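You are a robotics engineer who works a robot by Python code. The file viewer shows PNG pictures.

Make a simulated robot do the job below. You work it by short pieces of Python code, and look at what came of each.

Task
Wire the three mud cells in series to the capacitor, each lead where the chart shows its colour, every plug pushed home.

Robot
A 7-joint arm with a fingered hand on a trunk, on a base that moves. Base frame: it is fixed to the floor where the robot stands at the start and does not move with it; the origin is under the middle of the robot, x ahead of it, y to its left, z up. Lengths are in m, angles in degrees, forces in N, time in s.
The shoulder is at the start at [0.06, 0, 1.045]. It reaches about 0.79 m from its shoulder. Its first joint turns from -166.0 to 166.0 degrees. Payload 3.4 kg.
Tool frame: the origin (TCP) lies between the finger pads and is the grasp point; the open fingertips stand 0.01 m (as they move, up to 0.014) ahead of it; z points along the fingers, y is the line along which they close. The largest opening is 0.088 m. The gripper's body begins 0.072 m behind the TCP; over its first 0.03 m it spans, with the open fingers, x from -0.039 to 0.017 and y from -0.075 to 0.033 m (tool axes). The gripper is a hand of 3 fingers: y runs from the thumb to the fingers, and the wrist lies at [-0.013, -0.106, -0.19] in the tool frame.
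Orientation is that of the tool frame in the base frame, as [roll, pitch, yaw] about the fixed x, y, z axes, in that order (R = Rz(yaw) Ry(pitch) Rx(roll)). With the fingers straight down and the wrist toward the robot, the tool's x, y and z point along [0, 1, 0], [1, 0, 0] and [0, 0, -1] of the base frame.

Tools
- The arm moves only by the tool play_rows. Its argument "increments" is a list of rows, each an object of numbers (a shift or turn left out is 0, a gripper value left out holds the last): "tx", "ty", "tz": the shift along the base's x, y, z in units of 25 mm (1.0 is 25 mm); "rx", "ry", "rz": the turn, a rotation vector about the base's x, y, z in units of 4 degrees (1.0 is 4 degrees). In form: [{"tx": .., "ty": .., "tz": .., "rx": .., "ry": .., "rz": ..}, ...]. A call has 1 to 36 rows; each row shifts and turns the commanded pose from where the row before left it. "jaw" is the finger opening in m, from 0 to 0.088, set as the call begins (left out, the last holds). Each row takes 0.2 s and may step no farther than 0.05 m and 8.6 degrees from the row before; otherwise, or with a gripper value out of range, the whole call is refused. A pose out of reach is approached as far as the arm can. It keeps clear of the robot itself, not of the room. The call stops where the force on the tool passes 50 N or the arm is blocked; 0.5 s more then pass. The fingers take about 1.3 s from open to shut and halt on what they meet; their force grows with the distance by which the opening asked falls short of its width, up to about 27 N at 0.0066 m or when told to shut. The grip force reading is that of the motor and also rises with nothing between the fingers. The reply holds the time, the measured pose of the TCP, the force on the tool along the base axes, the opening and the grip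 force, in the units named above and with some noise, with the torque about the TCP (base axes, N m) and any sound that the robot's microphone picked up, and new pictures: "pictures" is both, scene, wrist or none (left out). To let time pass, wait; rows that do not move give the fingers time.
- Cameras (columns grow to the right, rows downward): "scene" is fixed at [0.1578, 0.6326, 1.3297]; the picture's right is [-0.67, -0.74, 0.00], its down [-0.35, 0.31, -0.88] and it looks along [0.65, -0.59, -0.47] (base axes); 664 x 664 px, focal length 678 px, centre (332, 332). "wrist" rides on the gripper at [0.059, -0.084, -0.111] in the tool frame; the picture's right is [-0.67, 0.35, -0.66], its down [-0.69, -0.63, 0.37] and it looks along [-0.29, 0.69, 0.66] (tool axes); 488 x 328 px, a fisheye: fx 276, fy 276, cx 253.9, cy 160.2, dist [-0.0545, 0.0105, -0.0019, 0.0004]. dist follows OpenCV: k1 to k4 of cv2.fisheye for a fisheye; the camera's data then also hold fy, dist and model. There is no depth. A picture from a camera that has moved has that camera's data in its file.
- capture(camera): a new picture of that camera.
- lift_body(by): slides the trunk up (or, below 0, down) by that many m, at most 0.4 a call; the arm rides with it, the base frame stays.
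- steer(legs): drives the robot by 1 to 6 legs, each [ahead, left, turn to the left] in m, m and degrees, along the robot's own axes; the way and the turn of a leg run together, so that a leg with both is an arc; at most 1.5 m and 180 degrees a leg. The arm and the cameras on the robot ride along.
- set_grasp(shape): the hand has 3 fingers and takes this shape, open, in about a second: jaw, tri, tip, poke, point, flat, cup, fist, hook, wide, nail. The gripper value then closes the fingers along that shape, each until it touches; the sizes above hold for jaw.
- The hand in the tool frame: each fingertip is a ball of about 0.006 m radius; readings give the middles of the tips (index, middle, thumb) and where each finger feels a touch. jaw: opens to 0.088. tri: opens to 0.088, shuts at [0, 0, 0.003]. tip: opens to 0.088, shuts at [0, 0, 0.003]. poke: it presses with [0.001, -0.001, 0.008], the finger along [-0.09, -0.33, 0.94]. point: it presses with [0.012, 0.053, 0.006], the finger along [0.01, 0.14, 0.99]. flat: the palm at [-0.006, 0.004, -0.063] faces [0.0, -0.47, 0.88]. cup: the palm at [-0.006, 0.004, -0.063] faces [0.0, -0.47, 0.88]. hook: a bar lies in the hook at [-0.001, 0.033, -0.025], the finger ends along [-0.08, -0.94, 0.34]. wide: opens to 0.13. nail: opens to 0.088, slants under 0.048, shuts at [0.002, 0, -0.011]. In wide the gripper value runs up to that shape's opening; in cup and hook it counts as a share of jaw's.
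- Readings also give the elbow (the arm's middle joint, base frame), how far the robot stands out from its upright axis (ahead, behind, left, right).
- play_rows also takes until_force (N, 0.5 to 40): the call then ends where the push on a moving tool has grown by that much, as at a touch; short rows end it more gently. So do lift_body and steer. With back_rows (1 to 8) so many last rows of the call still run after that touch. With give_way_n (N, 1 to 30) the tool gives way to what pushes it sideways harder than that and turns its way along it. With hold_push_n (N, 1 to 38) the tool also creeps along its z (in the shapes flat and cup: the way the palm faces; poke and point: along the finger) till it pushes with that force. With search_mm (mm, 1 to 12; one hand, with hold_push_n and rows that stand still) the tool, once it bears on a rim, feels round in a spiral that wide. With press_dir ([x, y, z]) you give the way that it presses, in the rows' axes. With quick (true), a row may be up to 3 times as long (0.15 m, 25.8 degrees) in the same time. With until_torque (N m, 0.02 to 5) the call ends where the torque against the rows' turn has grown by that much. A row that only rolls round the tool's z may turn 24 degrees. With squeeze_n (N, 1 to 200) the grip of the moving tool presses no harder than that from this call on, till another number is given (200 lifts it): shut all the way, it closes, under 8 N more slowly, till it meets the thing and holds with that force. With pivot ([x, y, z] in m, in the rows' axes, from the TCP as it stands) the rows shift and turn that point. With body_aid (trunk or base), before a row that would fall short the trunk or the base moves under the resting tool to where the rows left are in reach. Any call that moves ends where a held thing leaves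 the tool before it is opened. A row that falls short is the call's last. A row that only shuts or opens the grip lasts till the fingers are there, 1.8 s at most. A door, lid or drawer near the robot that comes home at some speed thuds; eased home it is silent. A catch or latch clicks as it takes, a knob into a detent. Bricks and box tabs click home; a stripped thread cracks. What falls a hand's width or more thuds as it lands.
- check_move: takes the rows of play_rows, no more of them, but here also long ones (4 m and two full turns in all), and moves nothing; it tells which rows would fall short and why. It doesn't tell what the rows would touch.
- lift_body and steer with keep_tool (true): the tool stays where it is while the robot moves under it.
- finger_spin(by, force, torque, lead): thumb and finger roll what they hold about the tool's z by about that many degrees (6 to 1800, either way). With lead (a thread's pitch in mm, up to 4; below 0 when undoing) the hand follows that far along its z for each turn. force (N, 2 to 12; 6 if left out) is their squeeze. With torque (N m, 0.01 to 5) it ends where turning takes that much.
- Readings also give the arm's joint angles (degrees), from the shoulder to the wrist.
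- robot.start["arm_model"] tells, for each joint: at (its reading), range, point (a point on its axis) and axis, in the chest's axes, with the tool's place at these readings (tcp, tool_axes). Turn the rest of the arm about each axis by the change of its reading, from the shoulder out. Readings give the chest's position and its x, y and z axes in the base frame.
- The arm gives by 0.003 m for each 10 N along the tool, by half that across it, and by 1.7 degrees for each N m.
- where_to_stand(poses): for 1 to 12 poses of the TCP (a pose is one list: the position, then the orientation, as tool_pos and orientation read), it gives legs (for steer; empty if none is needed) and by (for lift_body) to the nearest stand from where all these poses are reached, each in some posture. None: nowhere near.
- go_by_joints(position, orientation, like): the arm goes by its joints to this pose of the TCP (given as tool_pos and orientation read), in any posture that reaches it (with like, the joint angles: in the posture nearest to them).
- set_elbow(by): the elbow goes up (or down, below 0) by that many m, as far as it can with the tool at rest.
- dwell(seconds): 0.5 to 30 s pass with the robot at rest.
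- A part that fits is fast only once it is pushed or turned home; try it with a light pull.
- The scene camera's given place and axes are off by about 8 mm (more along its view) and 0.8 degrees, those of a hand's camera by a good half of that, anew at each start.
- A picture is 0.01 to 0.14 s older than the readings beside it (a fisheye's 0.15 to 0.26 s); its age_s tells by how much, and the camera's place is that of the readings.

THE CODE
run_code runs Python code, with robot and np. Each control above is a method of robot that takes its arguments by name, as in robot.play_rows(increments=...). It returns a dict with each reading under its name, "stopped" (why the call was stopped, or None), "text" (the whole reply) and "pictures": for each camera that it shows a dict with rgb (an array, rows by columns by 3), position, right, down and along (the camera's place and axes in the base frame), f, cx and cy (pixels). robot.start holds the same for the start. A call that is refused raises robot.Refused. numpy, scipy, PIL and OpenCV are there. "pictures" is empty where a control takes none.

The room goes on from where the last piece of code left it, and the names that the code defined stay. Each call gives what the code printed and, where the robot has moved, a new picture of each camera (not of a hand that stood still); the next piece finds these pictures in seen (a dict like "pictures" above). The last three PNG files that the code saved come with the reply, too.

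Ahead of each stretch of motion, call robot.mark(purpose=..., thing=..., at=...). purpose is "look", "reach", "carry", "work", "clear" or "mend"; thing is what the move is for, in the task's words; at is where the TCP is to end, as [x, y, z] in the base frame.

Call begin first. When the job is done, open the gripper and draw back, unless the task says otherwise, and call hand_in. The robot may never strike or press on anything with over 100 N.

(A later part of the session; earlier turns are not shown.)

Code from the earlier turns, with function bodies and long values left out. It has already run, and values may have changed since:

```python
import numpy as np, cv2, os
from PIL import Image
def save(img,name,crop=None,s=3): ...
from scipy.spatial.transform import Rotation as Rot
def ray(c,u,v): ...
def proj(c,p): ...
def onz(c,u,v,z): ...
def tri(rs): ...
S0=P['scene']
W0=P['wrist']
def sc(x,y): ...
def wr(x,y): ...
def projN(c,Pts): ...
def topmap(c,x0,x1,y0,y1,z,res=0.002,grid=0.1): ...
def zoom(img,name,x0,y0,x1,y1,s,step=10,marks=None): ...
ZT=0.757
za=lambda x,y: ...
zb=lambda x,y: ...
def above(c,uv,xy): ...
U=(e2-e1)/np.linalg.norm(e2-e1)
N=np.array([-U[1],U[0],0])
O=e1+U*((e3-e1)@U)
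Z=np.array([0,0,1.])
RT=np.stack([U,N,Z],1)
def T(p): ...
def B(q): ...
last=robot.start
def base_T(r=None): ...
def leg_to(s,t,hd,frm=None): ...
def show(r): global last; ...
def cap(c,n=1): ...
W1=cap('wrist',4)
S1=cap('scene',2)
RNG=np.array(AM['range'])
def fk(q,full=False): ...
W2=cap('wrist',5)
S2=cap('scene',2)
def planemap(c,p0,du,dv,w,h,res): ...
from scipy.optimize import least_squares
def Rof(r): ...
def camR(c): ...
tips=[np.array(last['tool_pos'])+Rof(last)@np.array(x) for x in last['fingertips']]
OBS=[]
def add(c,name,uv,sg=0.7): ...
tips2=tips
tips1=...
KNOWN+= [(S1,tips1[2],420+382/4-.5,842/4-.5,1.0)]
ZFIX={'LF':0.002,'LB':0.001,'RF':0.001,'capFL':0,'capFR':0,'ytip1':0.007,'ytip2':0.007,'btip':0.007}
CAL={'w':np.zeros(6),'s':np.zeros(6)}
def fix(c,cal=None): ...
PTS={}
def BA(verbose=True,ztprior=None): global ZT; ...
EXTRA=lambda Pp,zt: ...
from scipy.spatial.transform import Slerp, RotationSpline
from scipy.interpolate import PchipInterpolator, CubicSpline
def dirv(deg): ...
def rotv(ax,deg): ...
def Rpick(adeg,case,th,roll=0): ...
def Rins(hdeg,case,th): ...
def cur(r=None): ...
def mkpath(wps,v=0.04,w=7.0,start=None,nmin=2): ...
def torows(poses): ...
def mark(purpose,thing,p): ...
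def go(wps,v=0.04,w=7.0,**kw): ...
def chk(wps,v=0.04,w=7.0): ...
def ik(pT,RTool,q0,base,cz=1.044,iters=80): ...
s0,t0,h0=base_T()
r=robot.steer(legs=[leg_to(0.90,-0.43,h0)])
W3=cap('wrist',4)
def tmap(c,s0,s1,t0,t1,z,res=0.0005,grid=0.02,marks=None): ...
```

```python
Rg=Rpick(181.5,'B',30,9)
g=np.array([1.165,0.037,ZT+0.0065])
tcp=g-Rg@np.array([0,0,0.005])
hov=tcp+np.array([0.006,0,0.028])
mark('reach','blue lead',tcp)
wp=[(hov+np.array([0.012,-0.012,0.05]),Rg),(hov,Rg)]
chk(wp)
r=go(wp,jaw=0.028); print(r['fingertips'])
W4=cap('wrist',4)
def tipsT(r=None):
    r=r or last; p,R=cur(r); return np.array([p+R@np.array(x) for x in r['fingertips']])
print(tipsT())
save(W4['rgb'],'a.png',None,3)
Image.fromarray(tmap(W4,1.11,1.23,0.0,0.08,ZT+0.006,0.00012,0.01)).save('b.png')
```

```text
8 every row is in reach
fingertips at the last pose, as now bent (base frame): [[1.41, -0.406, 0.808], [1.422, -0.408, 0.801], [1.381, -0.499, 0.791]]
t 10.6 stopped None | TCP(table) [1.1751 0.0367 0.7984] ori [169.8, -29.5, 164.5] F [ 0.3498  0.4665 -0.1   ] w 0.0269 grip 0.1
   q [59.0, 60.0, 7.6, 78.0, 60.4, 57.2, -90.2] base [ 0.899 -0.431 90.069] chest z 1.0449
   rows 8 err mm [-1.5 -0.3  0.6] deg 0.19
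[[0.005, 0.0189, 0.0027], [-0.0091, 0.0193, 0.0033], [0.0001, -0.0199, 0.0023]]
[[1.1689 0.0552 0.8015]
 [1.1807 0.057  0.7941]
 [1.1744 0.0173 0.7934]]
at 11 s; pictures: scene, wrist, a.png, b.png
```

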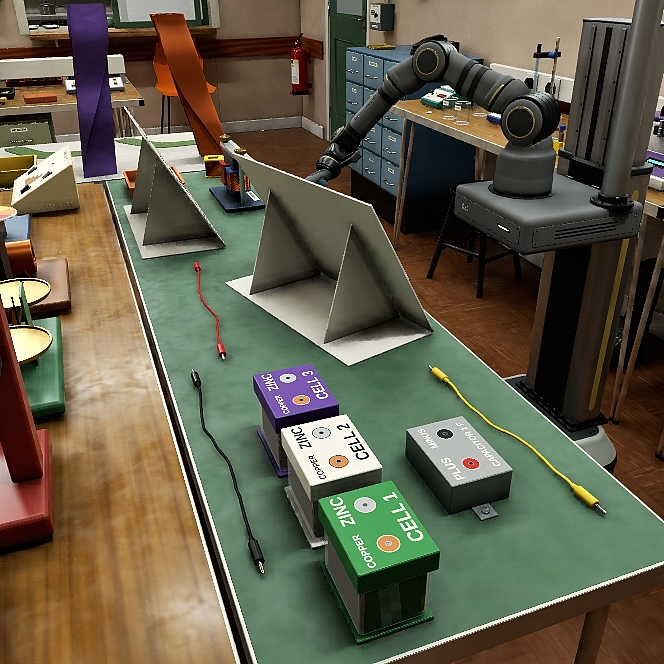

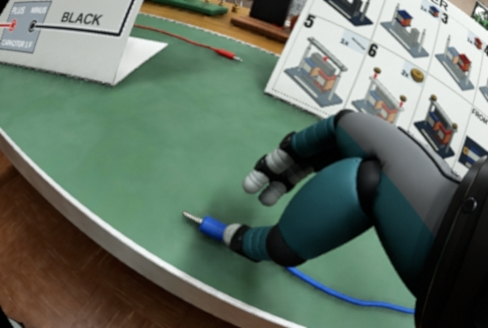

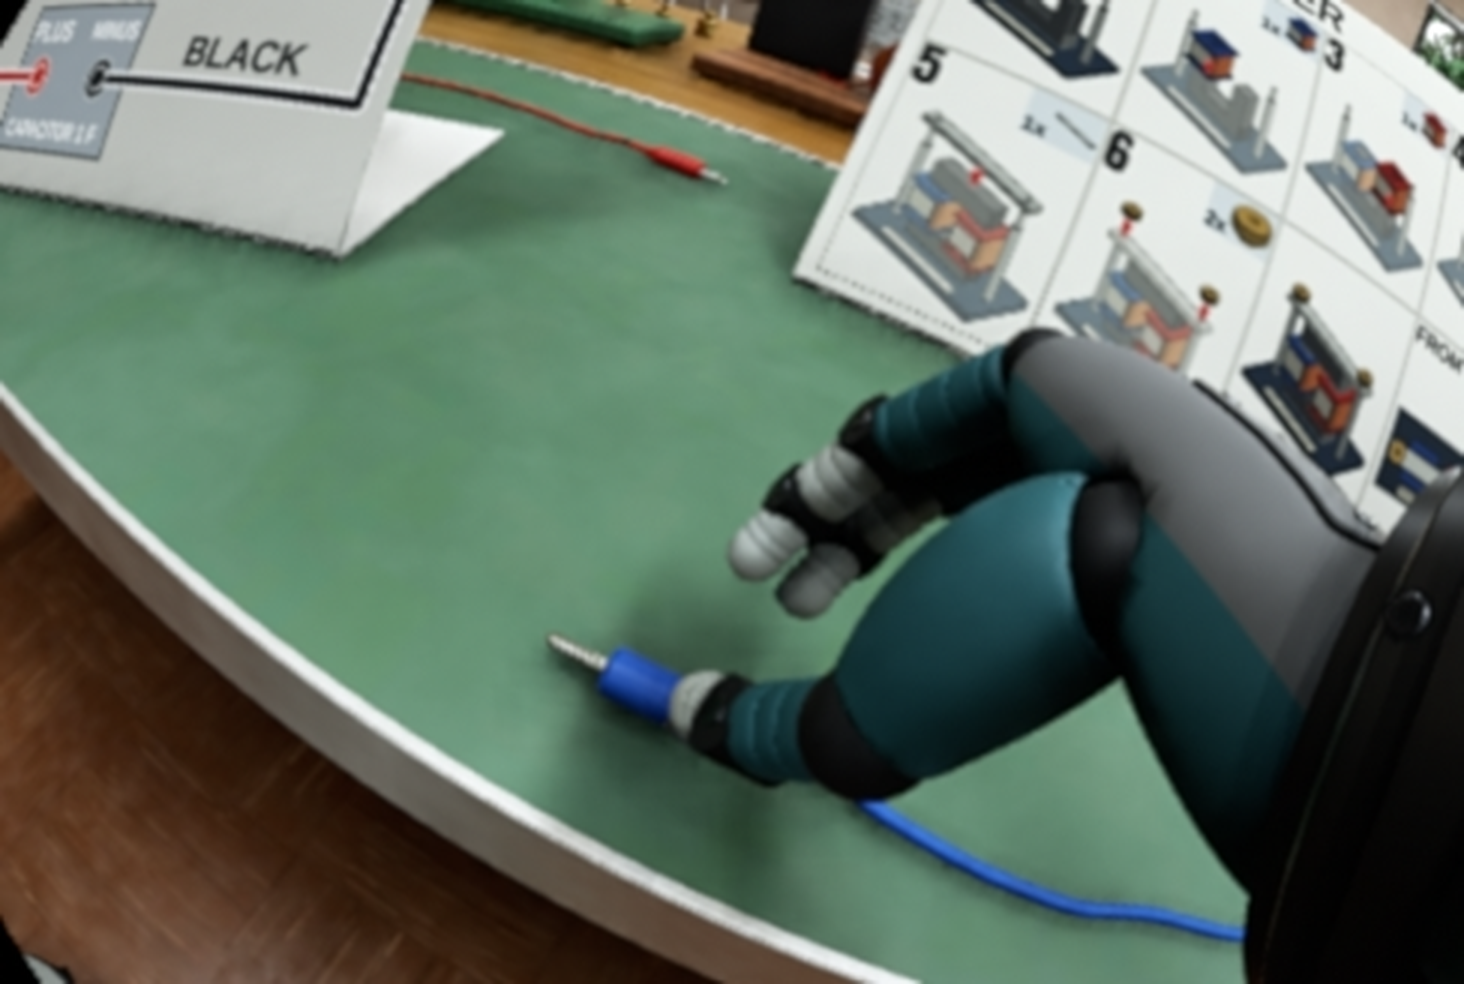

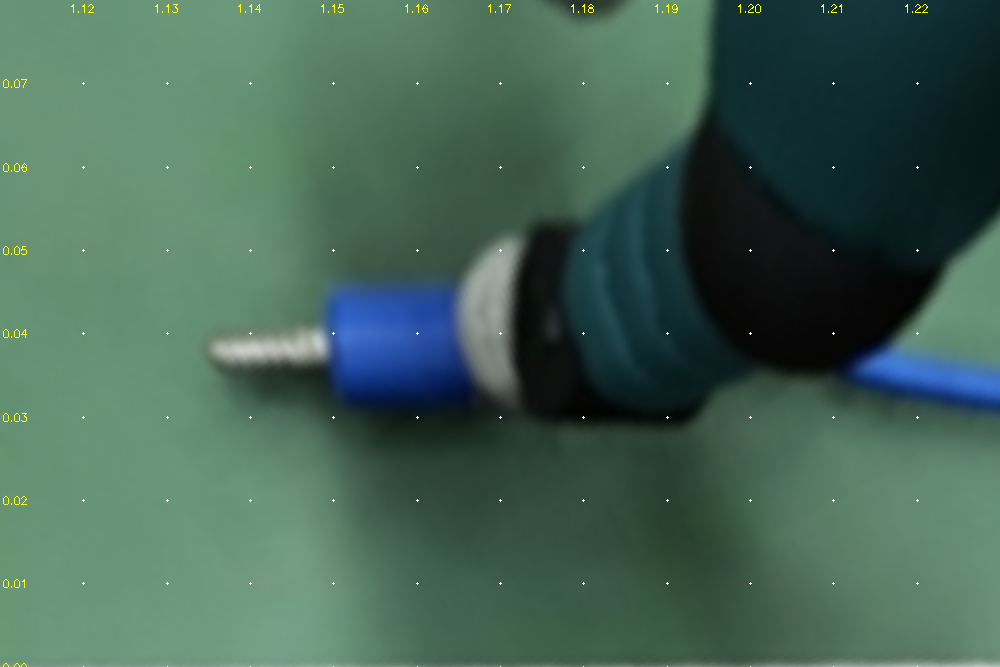

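```python
add(W4,'btip',wr(547,637),0.5); add(W4,'RF',wr(338,259)); add(W4,'RB',wr(503,131)); add(S0,'RB',zb(181,609)); ZFIX['RB']=0.001; ZFIX['btip']=0.006;ZFIX['ytip1']=0.006;ZFIX['ytip2']=0.006
add(W4,'ch2',wr(792,273)); add(W3,'ch2',wr(614,192)); add(S0,'ch2',zb(183,465))
add(W4,'rtip2',wr(727,182)); add(W3,'rtip2',wr(611,84)); ZFIX['rtip2']=0.006
g=np.array([1.1645,0.038,ZT+0.0065])
tcp=g-Rg@np.array([0,0,0.003])
mark('reach','blue lead',tcp)
p,R=cur()
poses=[(p,R),(tcp+[0.002,0,0.016],Rg),(tcp+[0,0,0.007],Rg),(tcp+[0,0,0.004],Rg),(tcp+[0,0,0.002],Rg),(tcp,Rg),(tcp-[0,0,0.0015],Rg),(tcp-[0,0,0.003],Rg),(tcp-[0,0,0.0045],Rg)]
r=robot.play_rows(increments=torows(poses),until_force=2.5); show(r); print(r['text'])
print(tipsT())
W5=cap('wrist',3); save(W5['rgb'],'a.png',(140,120,360,300),5)
```

```text
t 12.7 stopped stopped in row 5: the force on the tool changed by as much as was asked; the commanded pose now lies on the row's line, as far along as the tool got | TCP(table) [1.1651 0.0365 0.7741] ori [169.6, -29.9, 164.6] F [-0.1097 -0.2607  0.1   ] w 0.0283 grip 0.0
   q [59.3, 63.2, 8.6, 78.2, 61.5, 55.3, -93.2] base [ 0.899 -0.431 90.069] chest z 1.0448
t: 12.7
tool_pos: [1.3901, -0.4494, 0.7741]
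orientation: [169.6, -29.9, 164.6]
wrist_force: [-0.2, -0.2, 0.1]
ft_torque: [-0.01, 0.01, 0.05]
width: 0.0283
grip_force: 0.0
shape: jaw
fingertips: [[0.0044, 0.0204, 0.0031], [-0.0091, 0.0193, 0.0033], [0.0001, -0.0199, 0.0023]]
touch: [-, -, [-0.005, -0.022, 0.0093]]
joint angles: [59.3, 63.2, 8.6, 78.2, 61.5, 55.3, -93.2]
elbow: [1.2329, -0.6826, 1.1302]
joints allow a turn about the tool's z of: [150.0, -40.0]
trunk travel left (down, up): [-0.518, 0.072]
robot x, y, heading: [0.9673, -0.7822, 67.9]
stands out: [0.517, 0.265, 0.269, 0.432]
chest position: [0.969, -0.7856, 1.0448]
chest axes: [[0.3739, 0.9275, 0.0003], [-0.9275, 0.3739, 0.0002], [0.0001, -0.0004, 1.0]]
stopped in row 5: the force on the tool changed by as much as was asked; the commanded pose now lies on the row's line, as far along as the tool got
[[1.1592 0.0566 0.7768]
 [1.1707 0.0569 0.7698]
 [1.1644 0.0171 0.7691]]
at 13 s; pictures: scene, wrist, a.png
```

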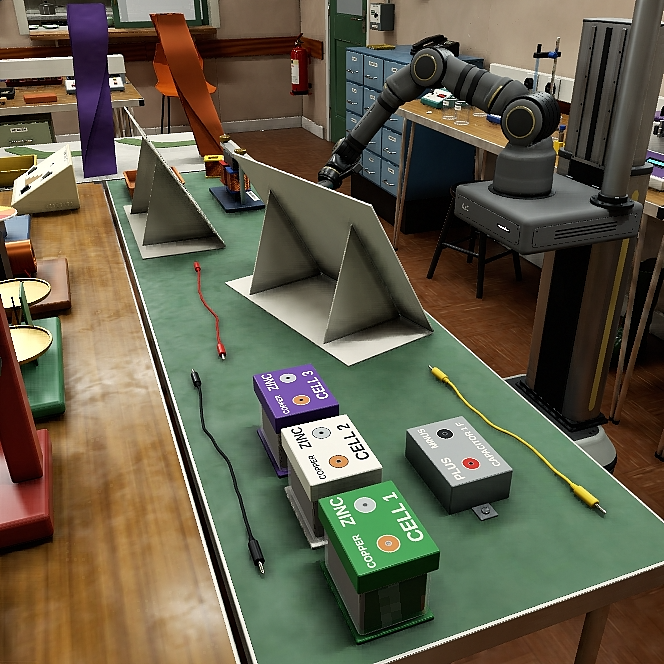

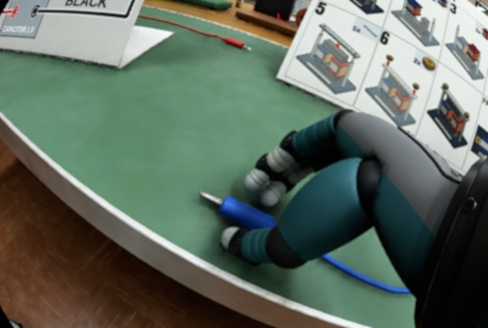

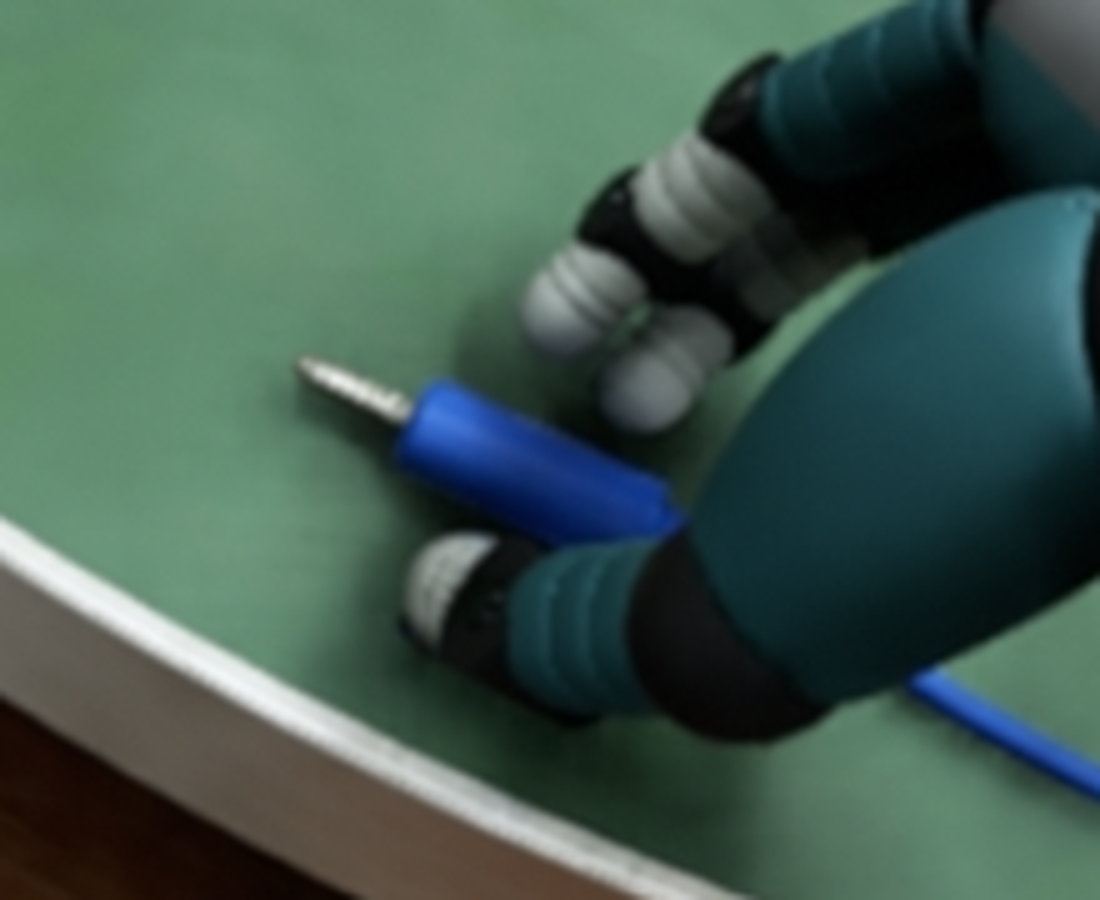

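```python
ZT=0.7602
Rg=Rpick(181.5,'B',25,4)
p,R=cur()
g=np.array([1.1645,0.0378,ZT+0.0098])
tcp=g-Rg@np.array([0,0,0.003])
mark('reach','blue lead',tcp)
poses=[(p,R),((p+tcp)/2+[0,0,0.001],Rpick(181.5,'B',27.5,6.5)),(tcp+[0,0,0.001],Rg),(tcp,Rg),(tcp-[0,0,0.001],Rg),(tcp-[0,0,0.002],Rg),(tcp-[0,0,0.003],Rg)]
r=robot.play_rows(increments=torows(poses),until_force=2.5,jaw=0.021); show(r); print(r['fingertips'],r.get('touch'))
print(tipsT())
```

```text
t 13.9 stopped stopped in row 4: the force on the tool changed by as much as was asked; the commanded pose now lies on the row's line, as far along as the tool got | TCP(table) [1.1659 0.0385 0.7747] ori [173.8, -26.5, 161.9] F [-0.391   0.1646 -1.4   ] w 0.0213 grip 0.1
   q [56.6, 60.2, 7.2, 80.5, 60.2, 51.1, -91.3] base [ 0.899 -0.431 90.069] chest z 1.0448
[[0.0046, 0.0166, 0.0031], [-0.0091, 0.0172, 0.0025], [-0.0003, -0.0175, 0.0023]] None
[[1.16   0.0549 0.7756]
 [1.1725 0.0563 0.7701]
 [1.1655 0.0212 0.7708]]
at 14 s; pictures: scene, wrist
```

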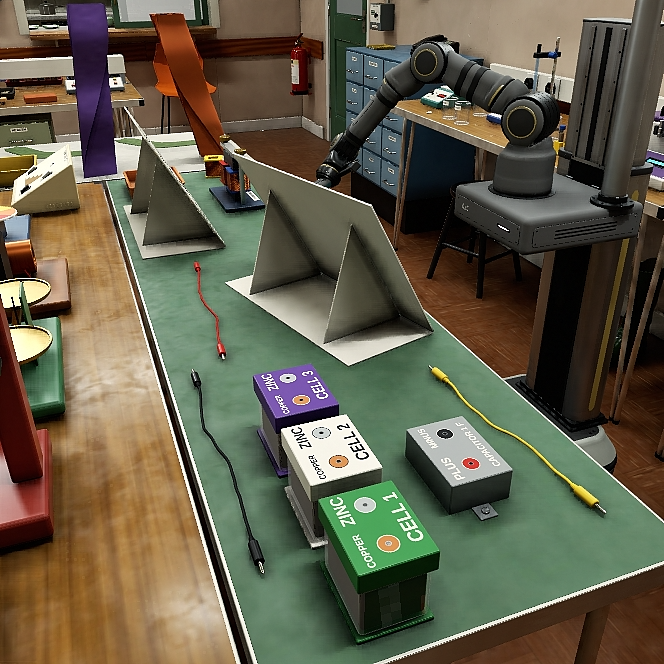

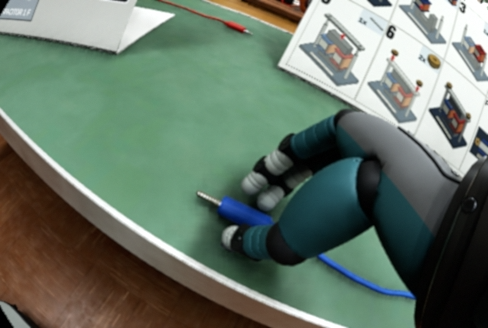

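```python
p,R=cur()
ft=np.array(last['fingertips'])
zt=tcp[2]+(Rg@ft[2])[2]; print('thumb z at target',zt)
tcp2=tcp+[0,0,ZT+0.0080-zt]
poses=[(p,R),((p+tcp2)/2,Rg),(tcp2,Rg),(tcp2,Rg),(tcp2,Rg)]
r=robot.play_rows(increments=torows(poses)); show(r); print(r['fingertips'],r.get('touch'))
print(tipsT()); print(r['text'][-300:])
```

```text
thumb z at target 0.7692856551207818
t 14.9 stopped None | TCP(table) [1.1669 0.0373 0.7723] ori [175.7, -24.7, 161.1] F [-0.1715  0.686   3.3   ] w 0.0222 grip 0.0
   q [55.3, 59.2, 6.4, 81.3, 59.4, 49.3, -90.5] base [ 0.899 -0.431 90.069] chest z 1.0449
[[0.0046, 0.0166, 0.0031], [-0.0091, 0.0172, 0.0025], [-0.0003, -0.0175, 0.0023]] [None, [-0.0134, 0.015, 0.0105], None]
[[1.161  0.0538 0.7725]
 [1.1737 0.0551 0.7674]
 [1.1667 0.02   0.7689]]
bout the tool's z of: [150.0, -50.0]
trunk travel left (down, up): [-0.518, 0.072]
robot x, y, heading: [0.9673, -0.7822, 67.9]
stands out: [0.518, 0.265, 0.27, 0.413]
chest position: [0.9688, -0.7856, 1.0449]
chest axes: [[0.3739, 0.9275, 0.0004], [-0.9275, 0.3739, 0.0001], [-0.0001, -0.0004, 1.0]]
at 15 s; pictures: scene, wrist
```

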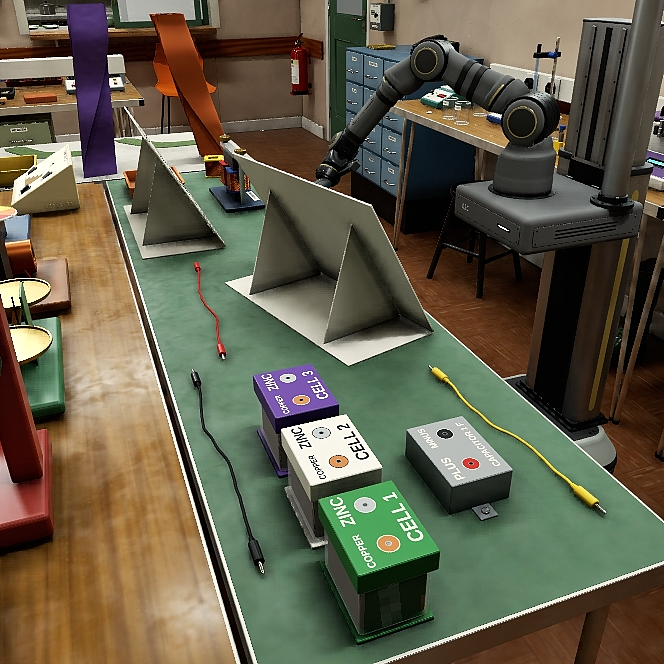

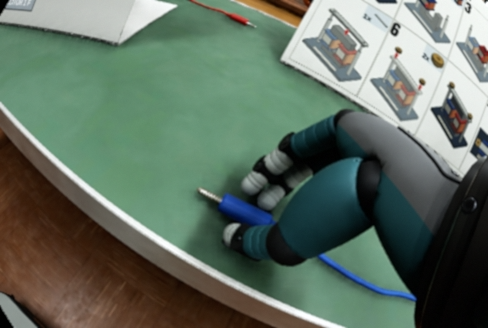

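```python
r=robot.play_rows(increments=[{}],jaw=0.0); show(r); print(r['fingertips'],r.get('touch'))
print(tipsT())
W6=cap('wrist',3); save(W6['rgb'],'a.png',(140,120,360,300),5)
```

```text
t 16.3 stopped None | TCP(table) [1.1669 0.037  0.7726] ori [175.7, -24.7, 161.1] F [-0.367  -0.6894  4.1   ] w 0.006 grip 4.7
   q [55.3, 59.1, 6.4, 81.3, 59.3, 49.3, -90.4] base [ 0.899 -0.431 90.069] chest z 1.0449
[[0.0056, 0.0078, 0.0037], [-0.0088, 0.0085, 0.0036], [0.0013, -0.0098, 0.0025]] [[0.0045, 0.0023, 0.0061], [-0.0101, 0.0043, 0.0061], [-0.0007, -0.0059, 0.0059]]
[[1.1601 0.0447 0.7721]
 [1.1732 0.0461 0.7662]
 [1.1649 0.0273 0.7702]]
at 16 s; pictures: scene, wrist, a.png
```

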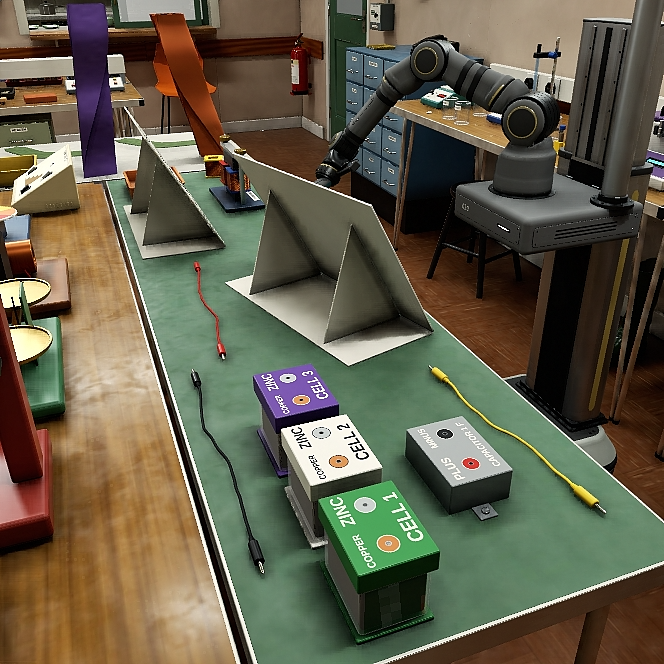

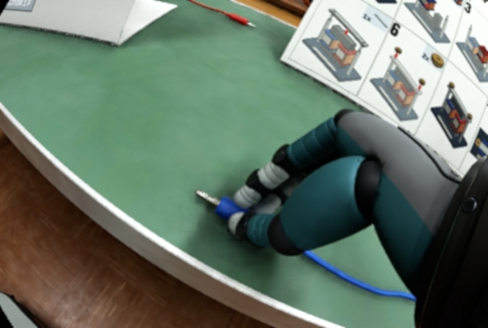

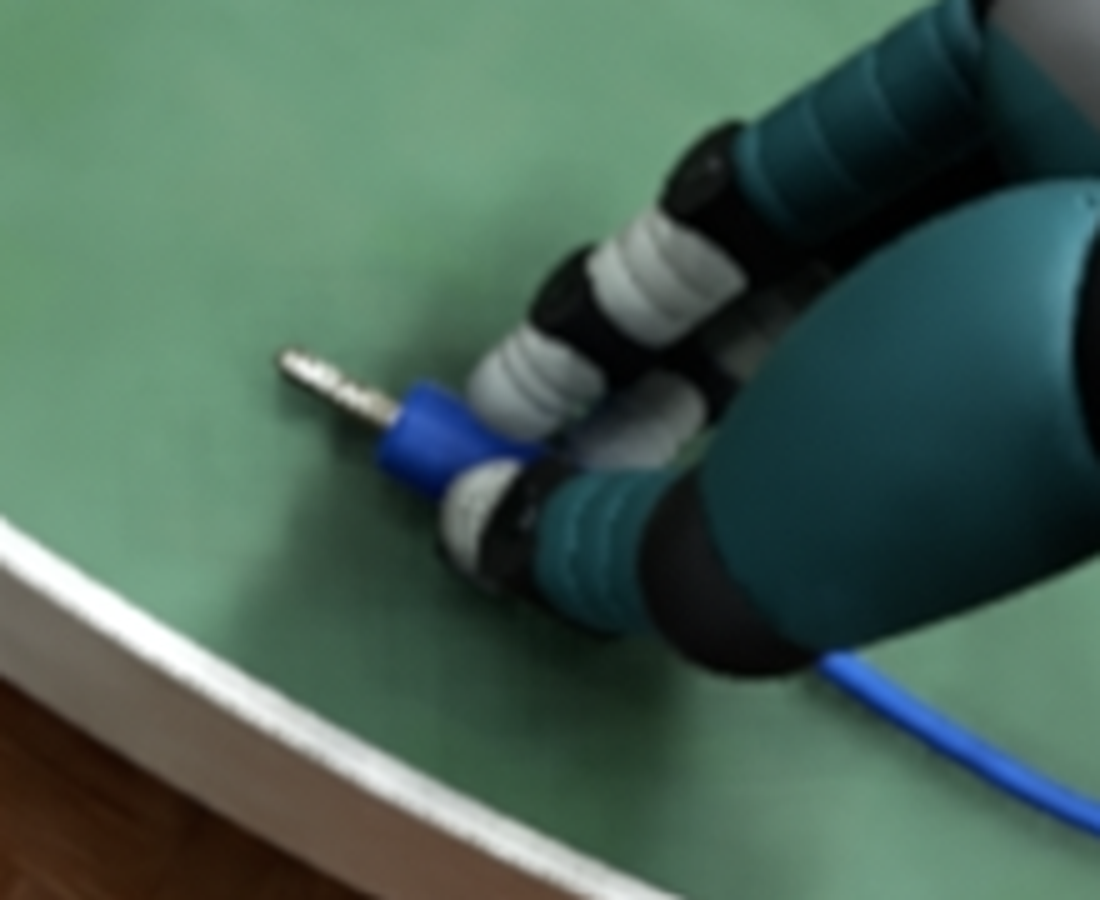

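```python
r=robot.capture(camera='wrist'); print(r['text'])
p,R=cur()
mark('carry','blue lead',p+[0,0,0.03])
r=go([(p+[0,0,0.03],R)],v=0.01); print(r['text'])
W7=cap('wrist',3); save(W7['rgb'],'a.png',(140,120,360,300),5)
```

```text
taken
t 17.6 stopped stopped in row 5: the held thing left the tool; the commanded pose is now the measured one | TCP(table) [1.1664 0.0366 0.7855] ori [175.8, -24.8, 161.0] F [-0.686  -0.1715  0.4   ] w 0.0 grip 17.4
   q [55.3, 57.1, 6.3, 82.4, 58.8, 49.9, -89.2] base [ 0.899 -0.431 90.069] chest z 1.0449
   rows 6 err mm [ 0.6  0.4 17.1] deg 0.15
t: 17.6
tool_pos: [1.3913, -0.4498, 0.7855]
orientation: [175.8, -24.8, 161.0]
wrist_force: [-0.7, 0.1, 0.4]
ft_torque: [-0.01, 0.05, -0.03]
width: 0.0
grip_force: 17.4
shape: jaw
fingertips: [[0.0044, 0.0044, 0.004], [-0.0091, 0.0029, 0.0026], [0.0005, -0.0063, 0.0034]]
touch: [-, [-0.0121, 0.0007, 0.0089], -]
joint angles: [55.3, 57.1, 6.3, 82.4, 58.8, 49.9, -89.2]
elbow: [1.2221, -0.671, 1.1587]
joints allow a turn about the tool's z of: [150.0, -50.0]
trunk travel left (down, up): [-0.518, 0.072]
robot x, y, heading: [0.9673, -0.7822, 67.9]
stands out: [0.505, 0.265, 0.269, 0.413]
chest position: [0.969, -0.7856, 1.0449]
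chest axes: [[0.3739, 0.9275, 0.0003], [-0.9275, 0.3739, 0.0002], [0.0001, -0.0003, 1.0]]
stopped in row 5: the held thing left the tool; the commanded pose is now the measured one
at 18 s; pictures: scene, wrist, a.png
```

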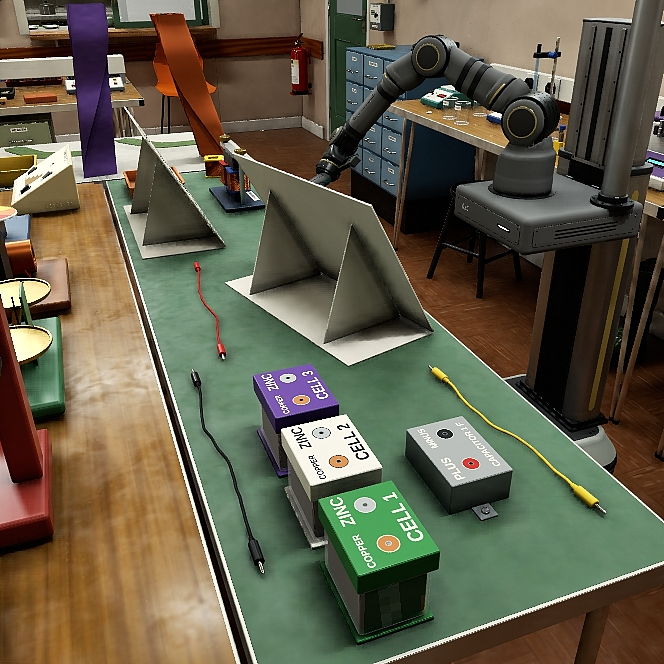

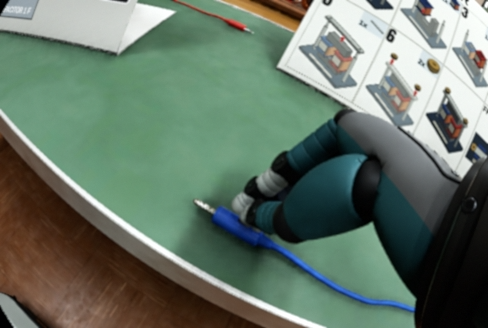

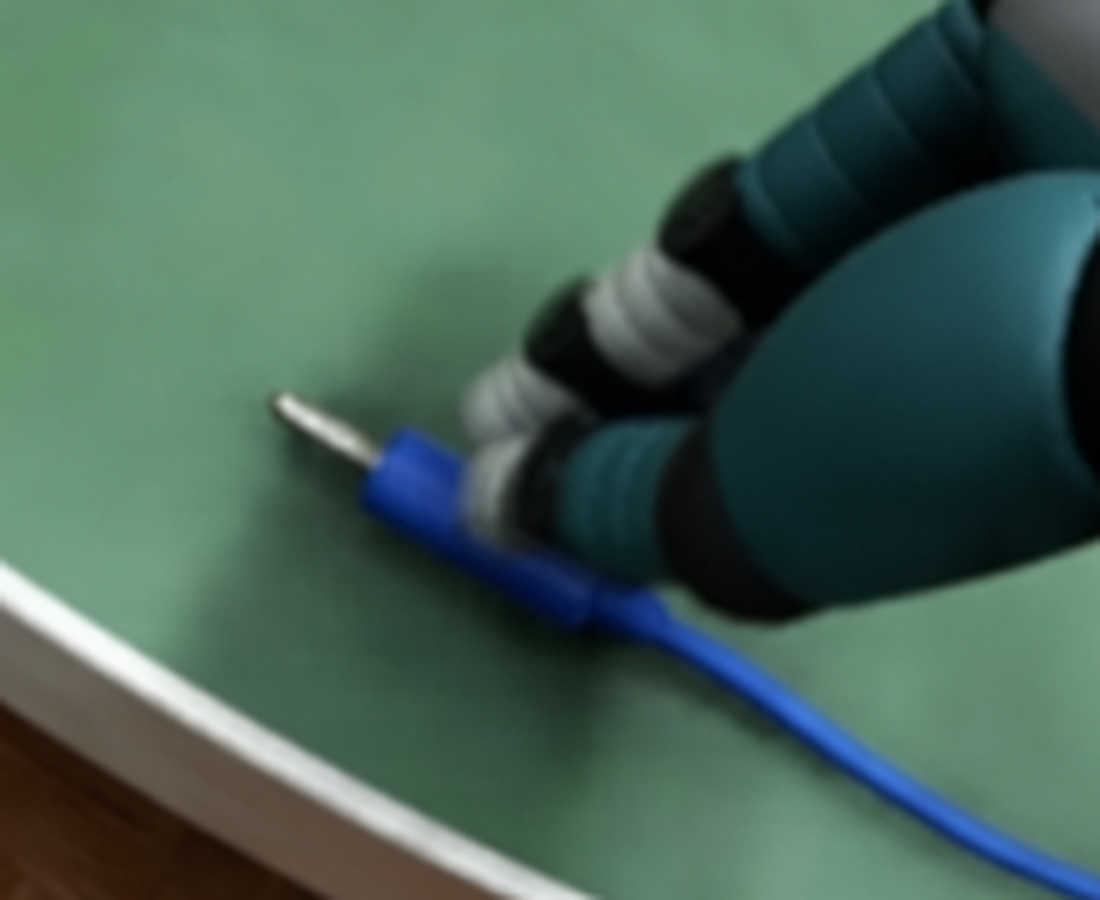

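```python
p,R=cur()
Rg=Rpick(0,'A',0,0)
tgt=np.array([1.19,0.035,ZT+0.05])
mark('mend','blue lead',tgt)
r=go([(tgt,Rg)],jaw=0.03)
r=robot.set_grasp(shape='nail'); show(r); print(r['text'])
W8=cap('wrist',3); save(W8['rgb'],'a.png',None,3)
```

```text
t 19.9 stopped None | TCP(table) [1.1904 0.0344 0.8099] ori [179.7, -0.1, 158.0] F [ 0.6174 -0.7203  0.5   ] w 0.026 grip 0.0
   q [50.5, 42.3, 6.4, 97.5, 59.9, 25.5, -98.7] base [ 0.899 -0.431 90.069] chest z 1.0449
   rows 6 err mm [-0.4  0.6  0.3] deg 0.36
t 20.8 stopped None | TCP(table) [1.1903 0.0341 0.8096] ori [179.8, -0.1, 158.1] F [ 0.5454 -1.0736 -0.4   ] w 0.0775 grip 0.2
   q [50.4, 42.3, 6.3, 97.5, 59.8, 25.5, -98.6] base [ 0.899 -0.431 90.069] chest z 1.0448
t: 20.8
tool_pos: [1.4125, -0.4611, 0.8096]
orientation: [179.8, -0.1, 158.1]
wrist_force: [0.1, -1.2, -0.4]
ft_torque: [0.03, 0.0, -0.02]
width: 0.0775
grip_force: 0.2
shape: nail
fingertips: [[0.0, 0.0495, 0.0027], [-0.0073, -0.002, -0.0369], [-0.0001, -0.0488, 0.0017]]
joint angles: [50.4, 42.3, 6.3, 97.5, 59.8, 25.5, -98.6]
elbow: [1.1782, -0.6658, 1.2159]
trunk travel left (down, up): [-0.518, 0.072]
robot x, y, heading: [0.9673, -0.7822, 67.9]
stands out: [0.523, 0.265, 0.27, 0.35]
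chest position: [0.9688, -0.7855, 1.0448]
chest axes: [[0.3739, 0.9275, 0.0003], [-0.9275, 0.3739, 0.0001], [0.0, -0.0003, 1.0]]
at 21 s; pictures: scene, wrist, a.png
```

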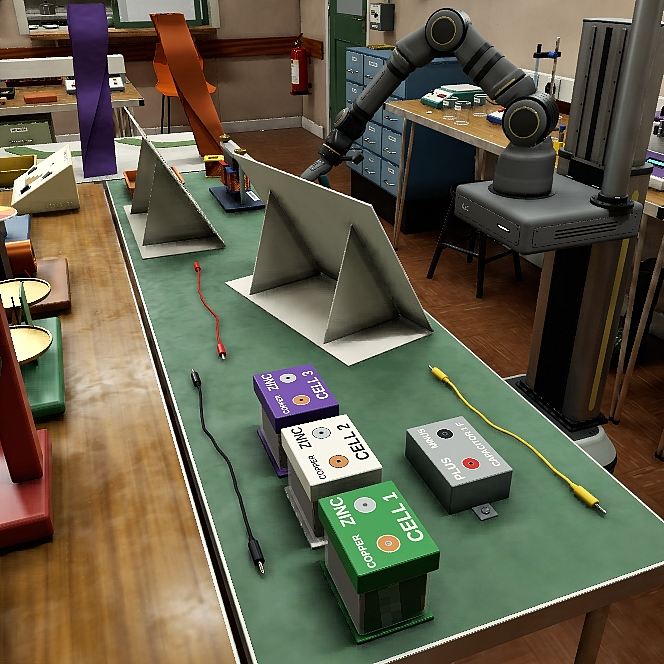

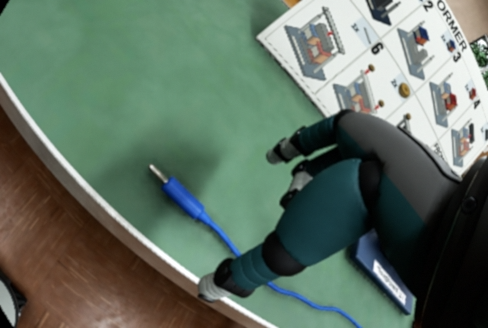

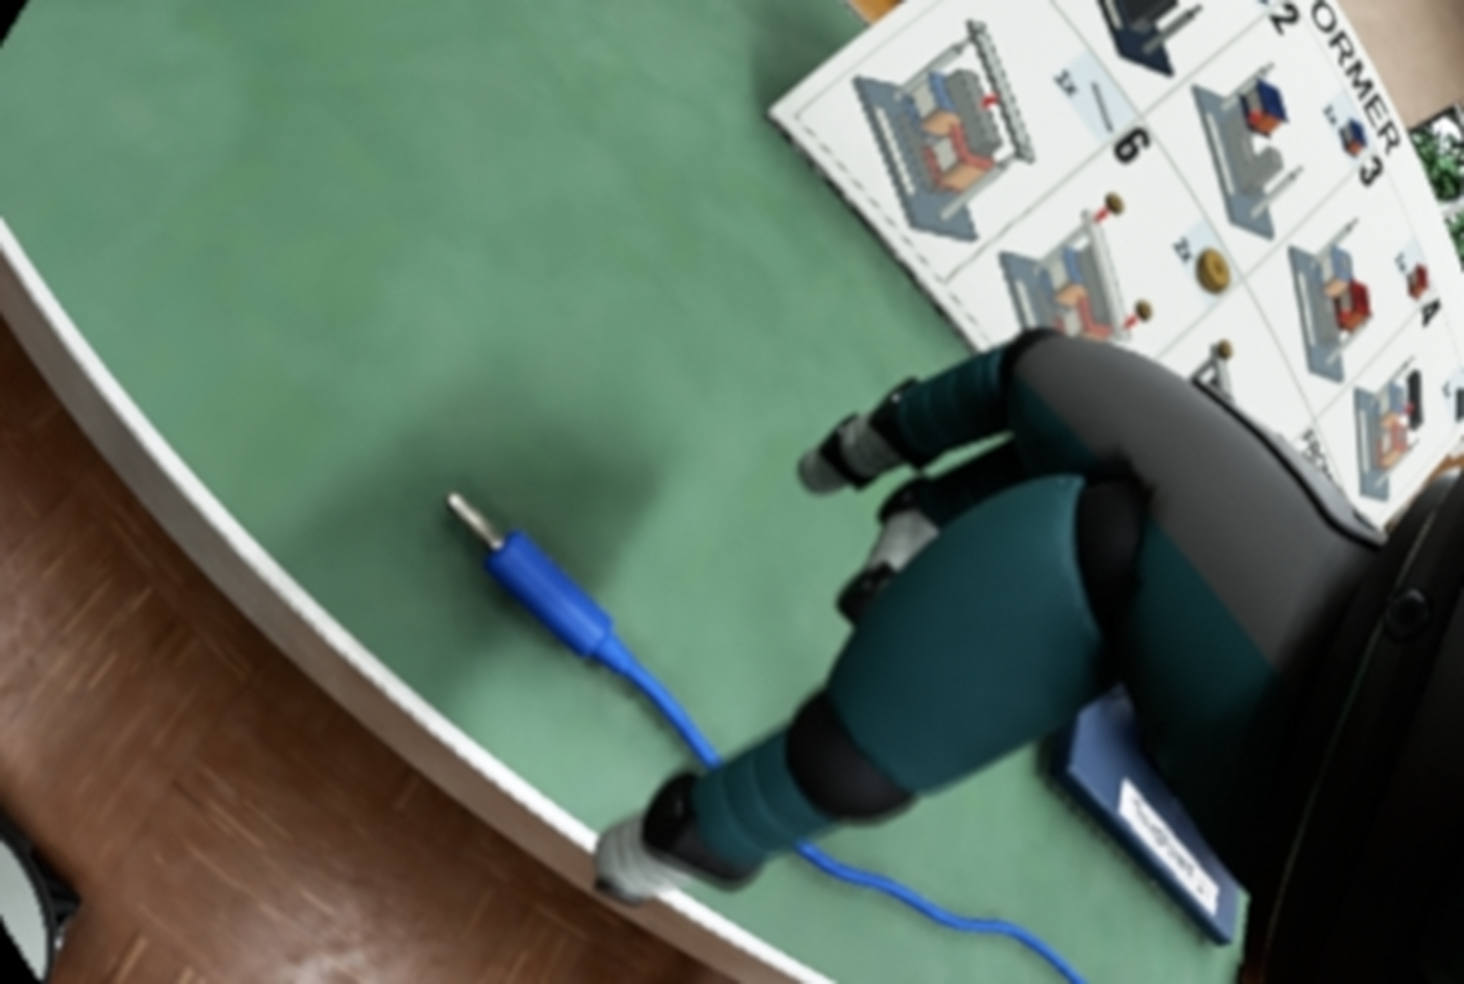

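```python
def lying(c,uv_tip,uv_front,uv_back,z=None):
    c=fix(c); z=z or ZT+0.006
    return [T(onz(c,*uv,z)) for uv in (uv_tip,uv_front,uv_back)]
add(W8,'ch2',wr(767,111))
BA(False,0.7605); print(CAL,ZT)
Image.fromarray(tmap(W8,1.11,1.23,0.0,0.08,ZT+0.006,0.00012,0.01)).save('b.png')
Rg=Rpick(181,'B',18,0)
tgt=np.array([1.167,0.035,ZT+0.028])
mark('mend','blue lead',tgt)
r=go([(tgt,Rg)],jaw=0.023); 
r=robot.play_rows(increments=[{}],jaw=0.023); show(r);print(r['fingertips'])
W9=cap('wrist',4); save(W9['rgb'],'a.png',(140,120,360,300),5)
print(tipsT())
```

```text
{'w': array([ 0.0008, -0.0018, -0.001 , -0.0093, -0.0078, -0.0042]), 's': array([-0.0019, -0.0041,  0.0185, -0.0024,  0.0094,  0.0093])} 0.7604243400572162
t 23.0 stopped None | TCP(table) [1.1664 0.0366 0.7887] ori [180.0, -18.0, 158.8] F [-0.8953  0.6071 -0.2   ] w 0.0236 grip 0.0
   q [51.7, 52.0, 4.6, 87.2, 56.8, 42.6, -87.8] base [ 0.899 -0.431 90.069] chest z 1.0448
   rows 5 err mm [ 0.6 -1.6 -0.3] deg 0.03
t 23.4 stopped None | TCP(table) [1.1664 0.0362 0.7892] ori [-179.9, -17.9, 158.8] F [ 0.1715 -0.686  -0.5   ] w 0.0234 grip 0.0
   q [51.7, 51.9, 4.6, 87.3, 56.8, 42.6, -87.9] base [ 0.899 -0.431 90.069] chest z 1.0448
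[[0.0021, 0.0174, -0.0113], [-0.0072, -0.0026, -0.0392], [0.0021, -0.0187, -0.0123]]
[[1.1676 0.0536 0.8006]
 [1.1854 0.034  0.8243]
 [1.1685 0.0175 0.8016]]
at 23 s; pictures: scene, wrist, b.png, a.png
```

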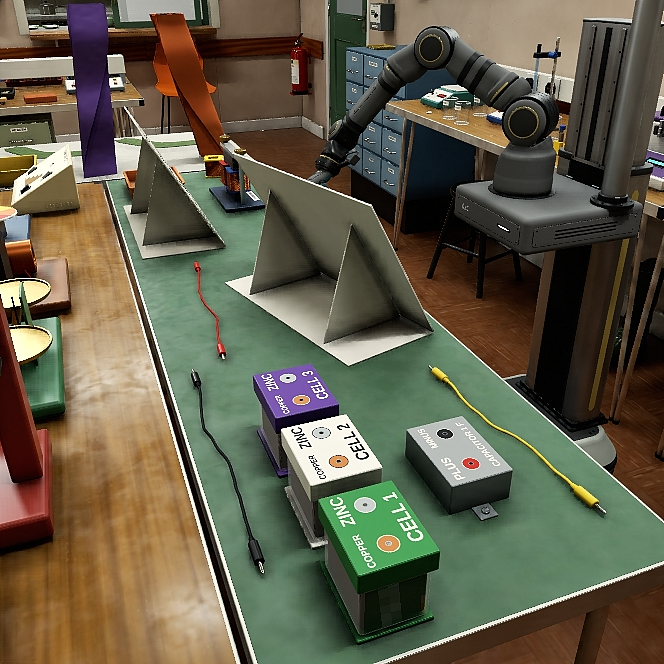

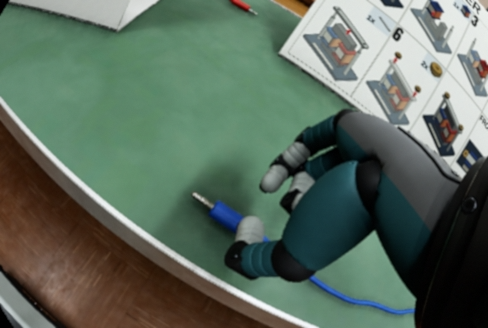

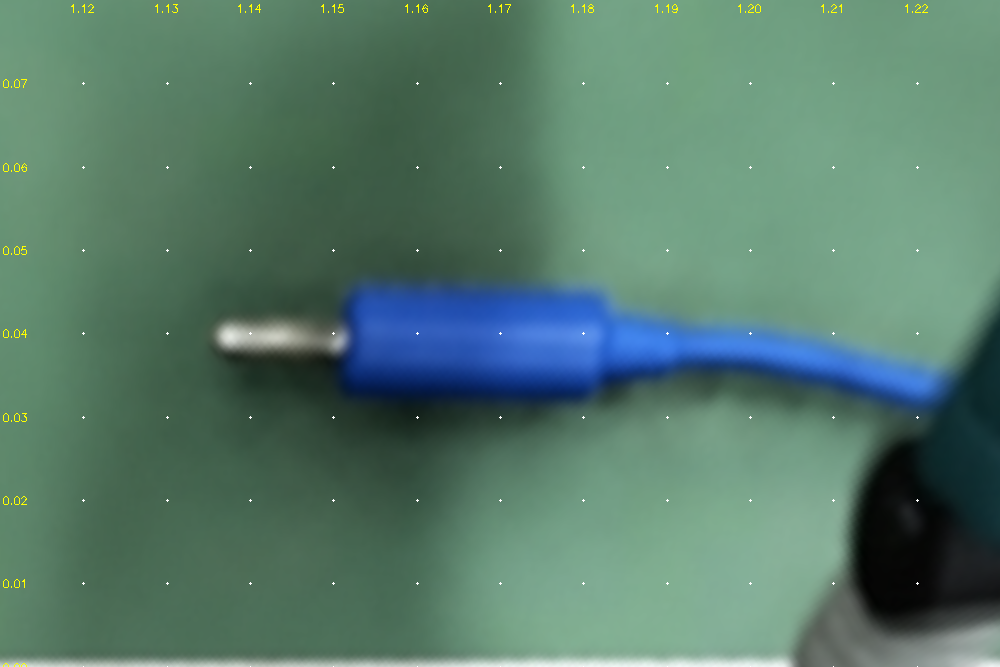

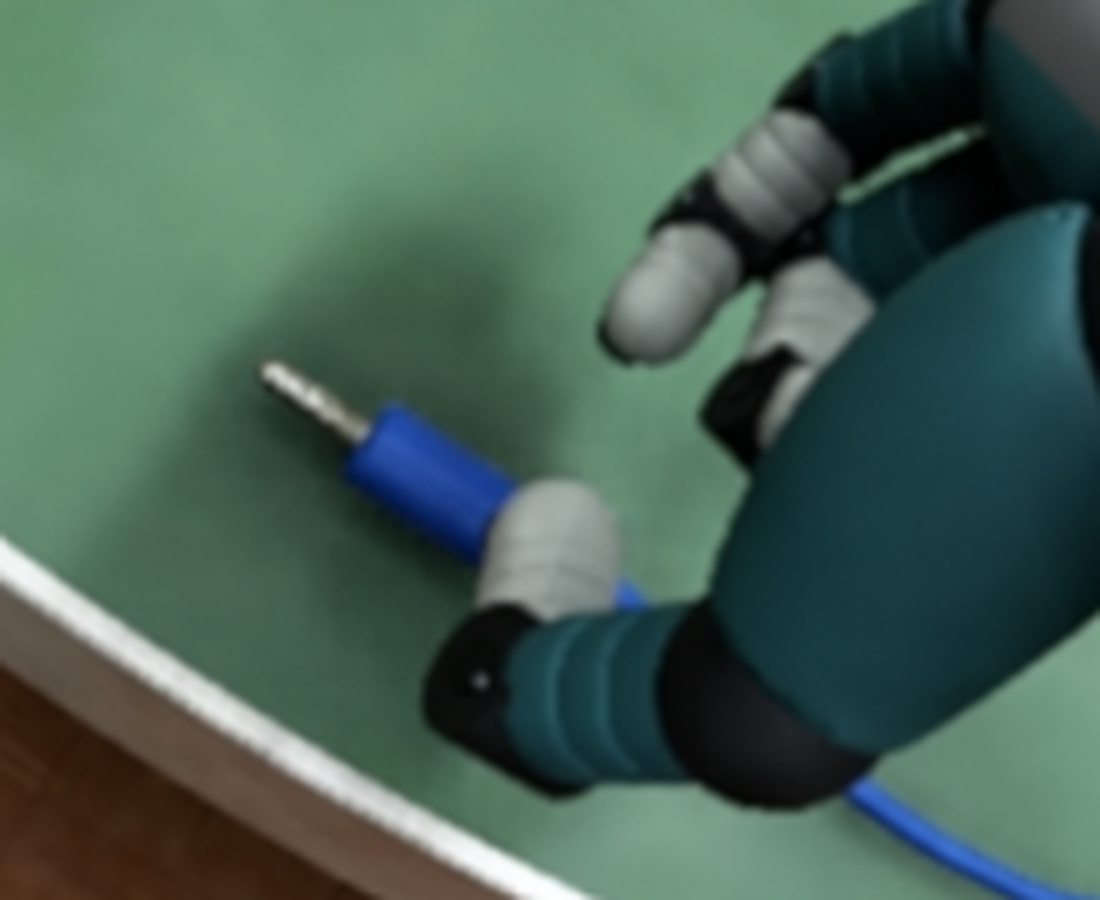

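```python
Image.fromarray(tmap(W9,1.11,1.23,0.0,0.08,ZT+0.006,0.00012,0.01)).save('b.png')
MID=np.array([0.0021,-0.0005,-0.0118])
Rg=Rpick(179.5,'B',18,0)
g=np.array([1.1685,0.0388,ZT+0.006])
tcp=g-Rg@MID
mark('mend','blue lead',tcp)
p,R=cur()
poses=[(p,R)]+[(tcp+[0,0,h],Rg) for h in (0.022,0.012,0.007,0.005,0.0035,0.002,0.0005,-0.001,-0.0025)]
r=robot.play_rows(increments=torows(poses),until_force=3); show(r); print(r['fingertips'],r.get('touch'))
print(tipsT())
W10=cap('wrist',3); save(W10['rgb'],'a.png',(140,120,360,300),5)
```

```text
t 26.3 stopped stopped in row 9: the force on the tool changed by as much as was asked; the commanded pose now lies on the row's line, as far along as the tool got | TCP(table) [1.1663 0.0409 0.7563] ori [-179.9, -17.9, 157.2] F [-0.5728 -0.4494  1.1   ] w 0.0229 grip 0.0
   q [52.3, 57.3, 6.1, 85.2, 59.0, 39.1, -90.6] base [ 0.899 -0.431 90.069] chest z 1.0448
[[0.0021, 0.0174, -0.0113], [-0.0072, -0.0026, -0.0392], [0.0021, -0.0187, -0.0123]] [[-0.0016, 0.0144, -0.0046], None, None]
[[1.168  0.0583 0.7677]
 [1.1852 0.0381 0.7914]
 [1.1679 0.0222 0.7687]]
at 26 s; pictures: scene, wrist, b.png, a.png
```

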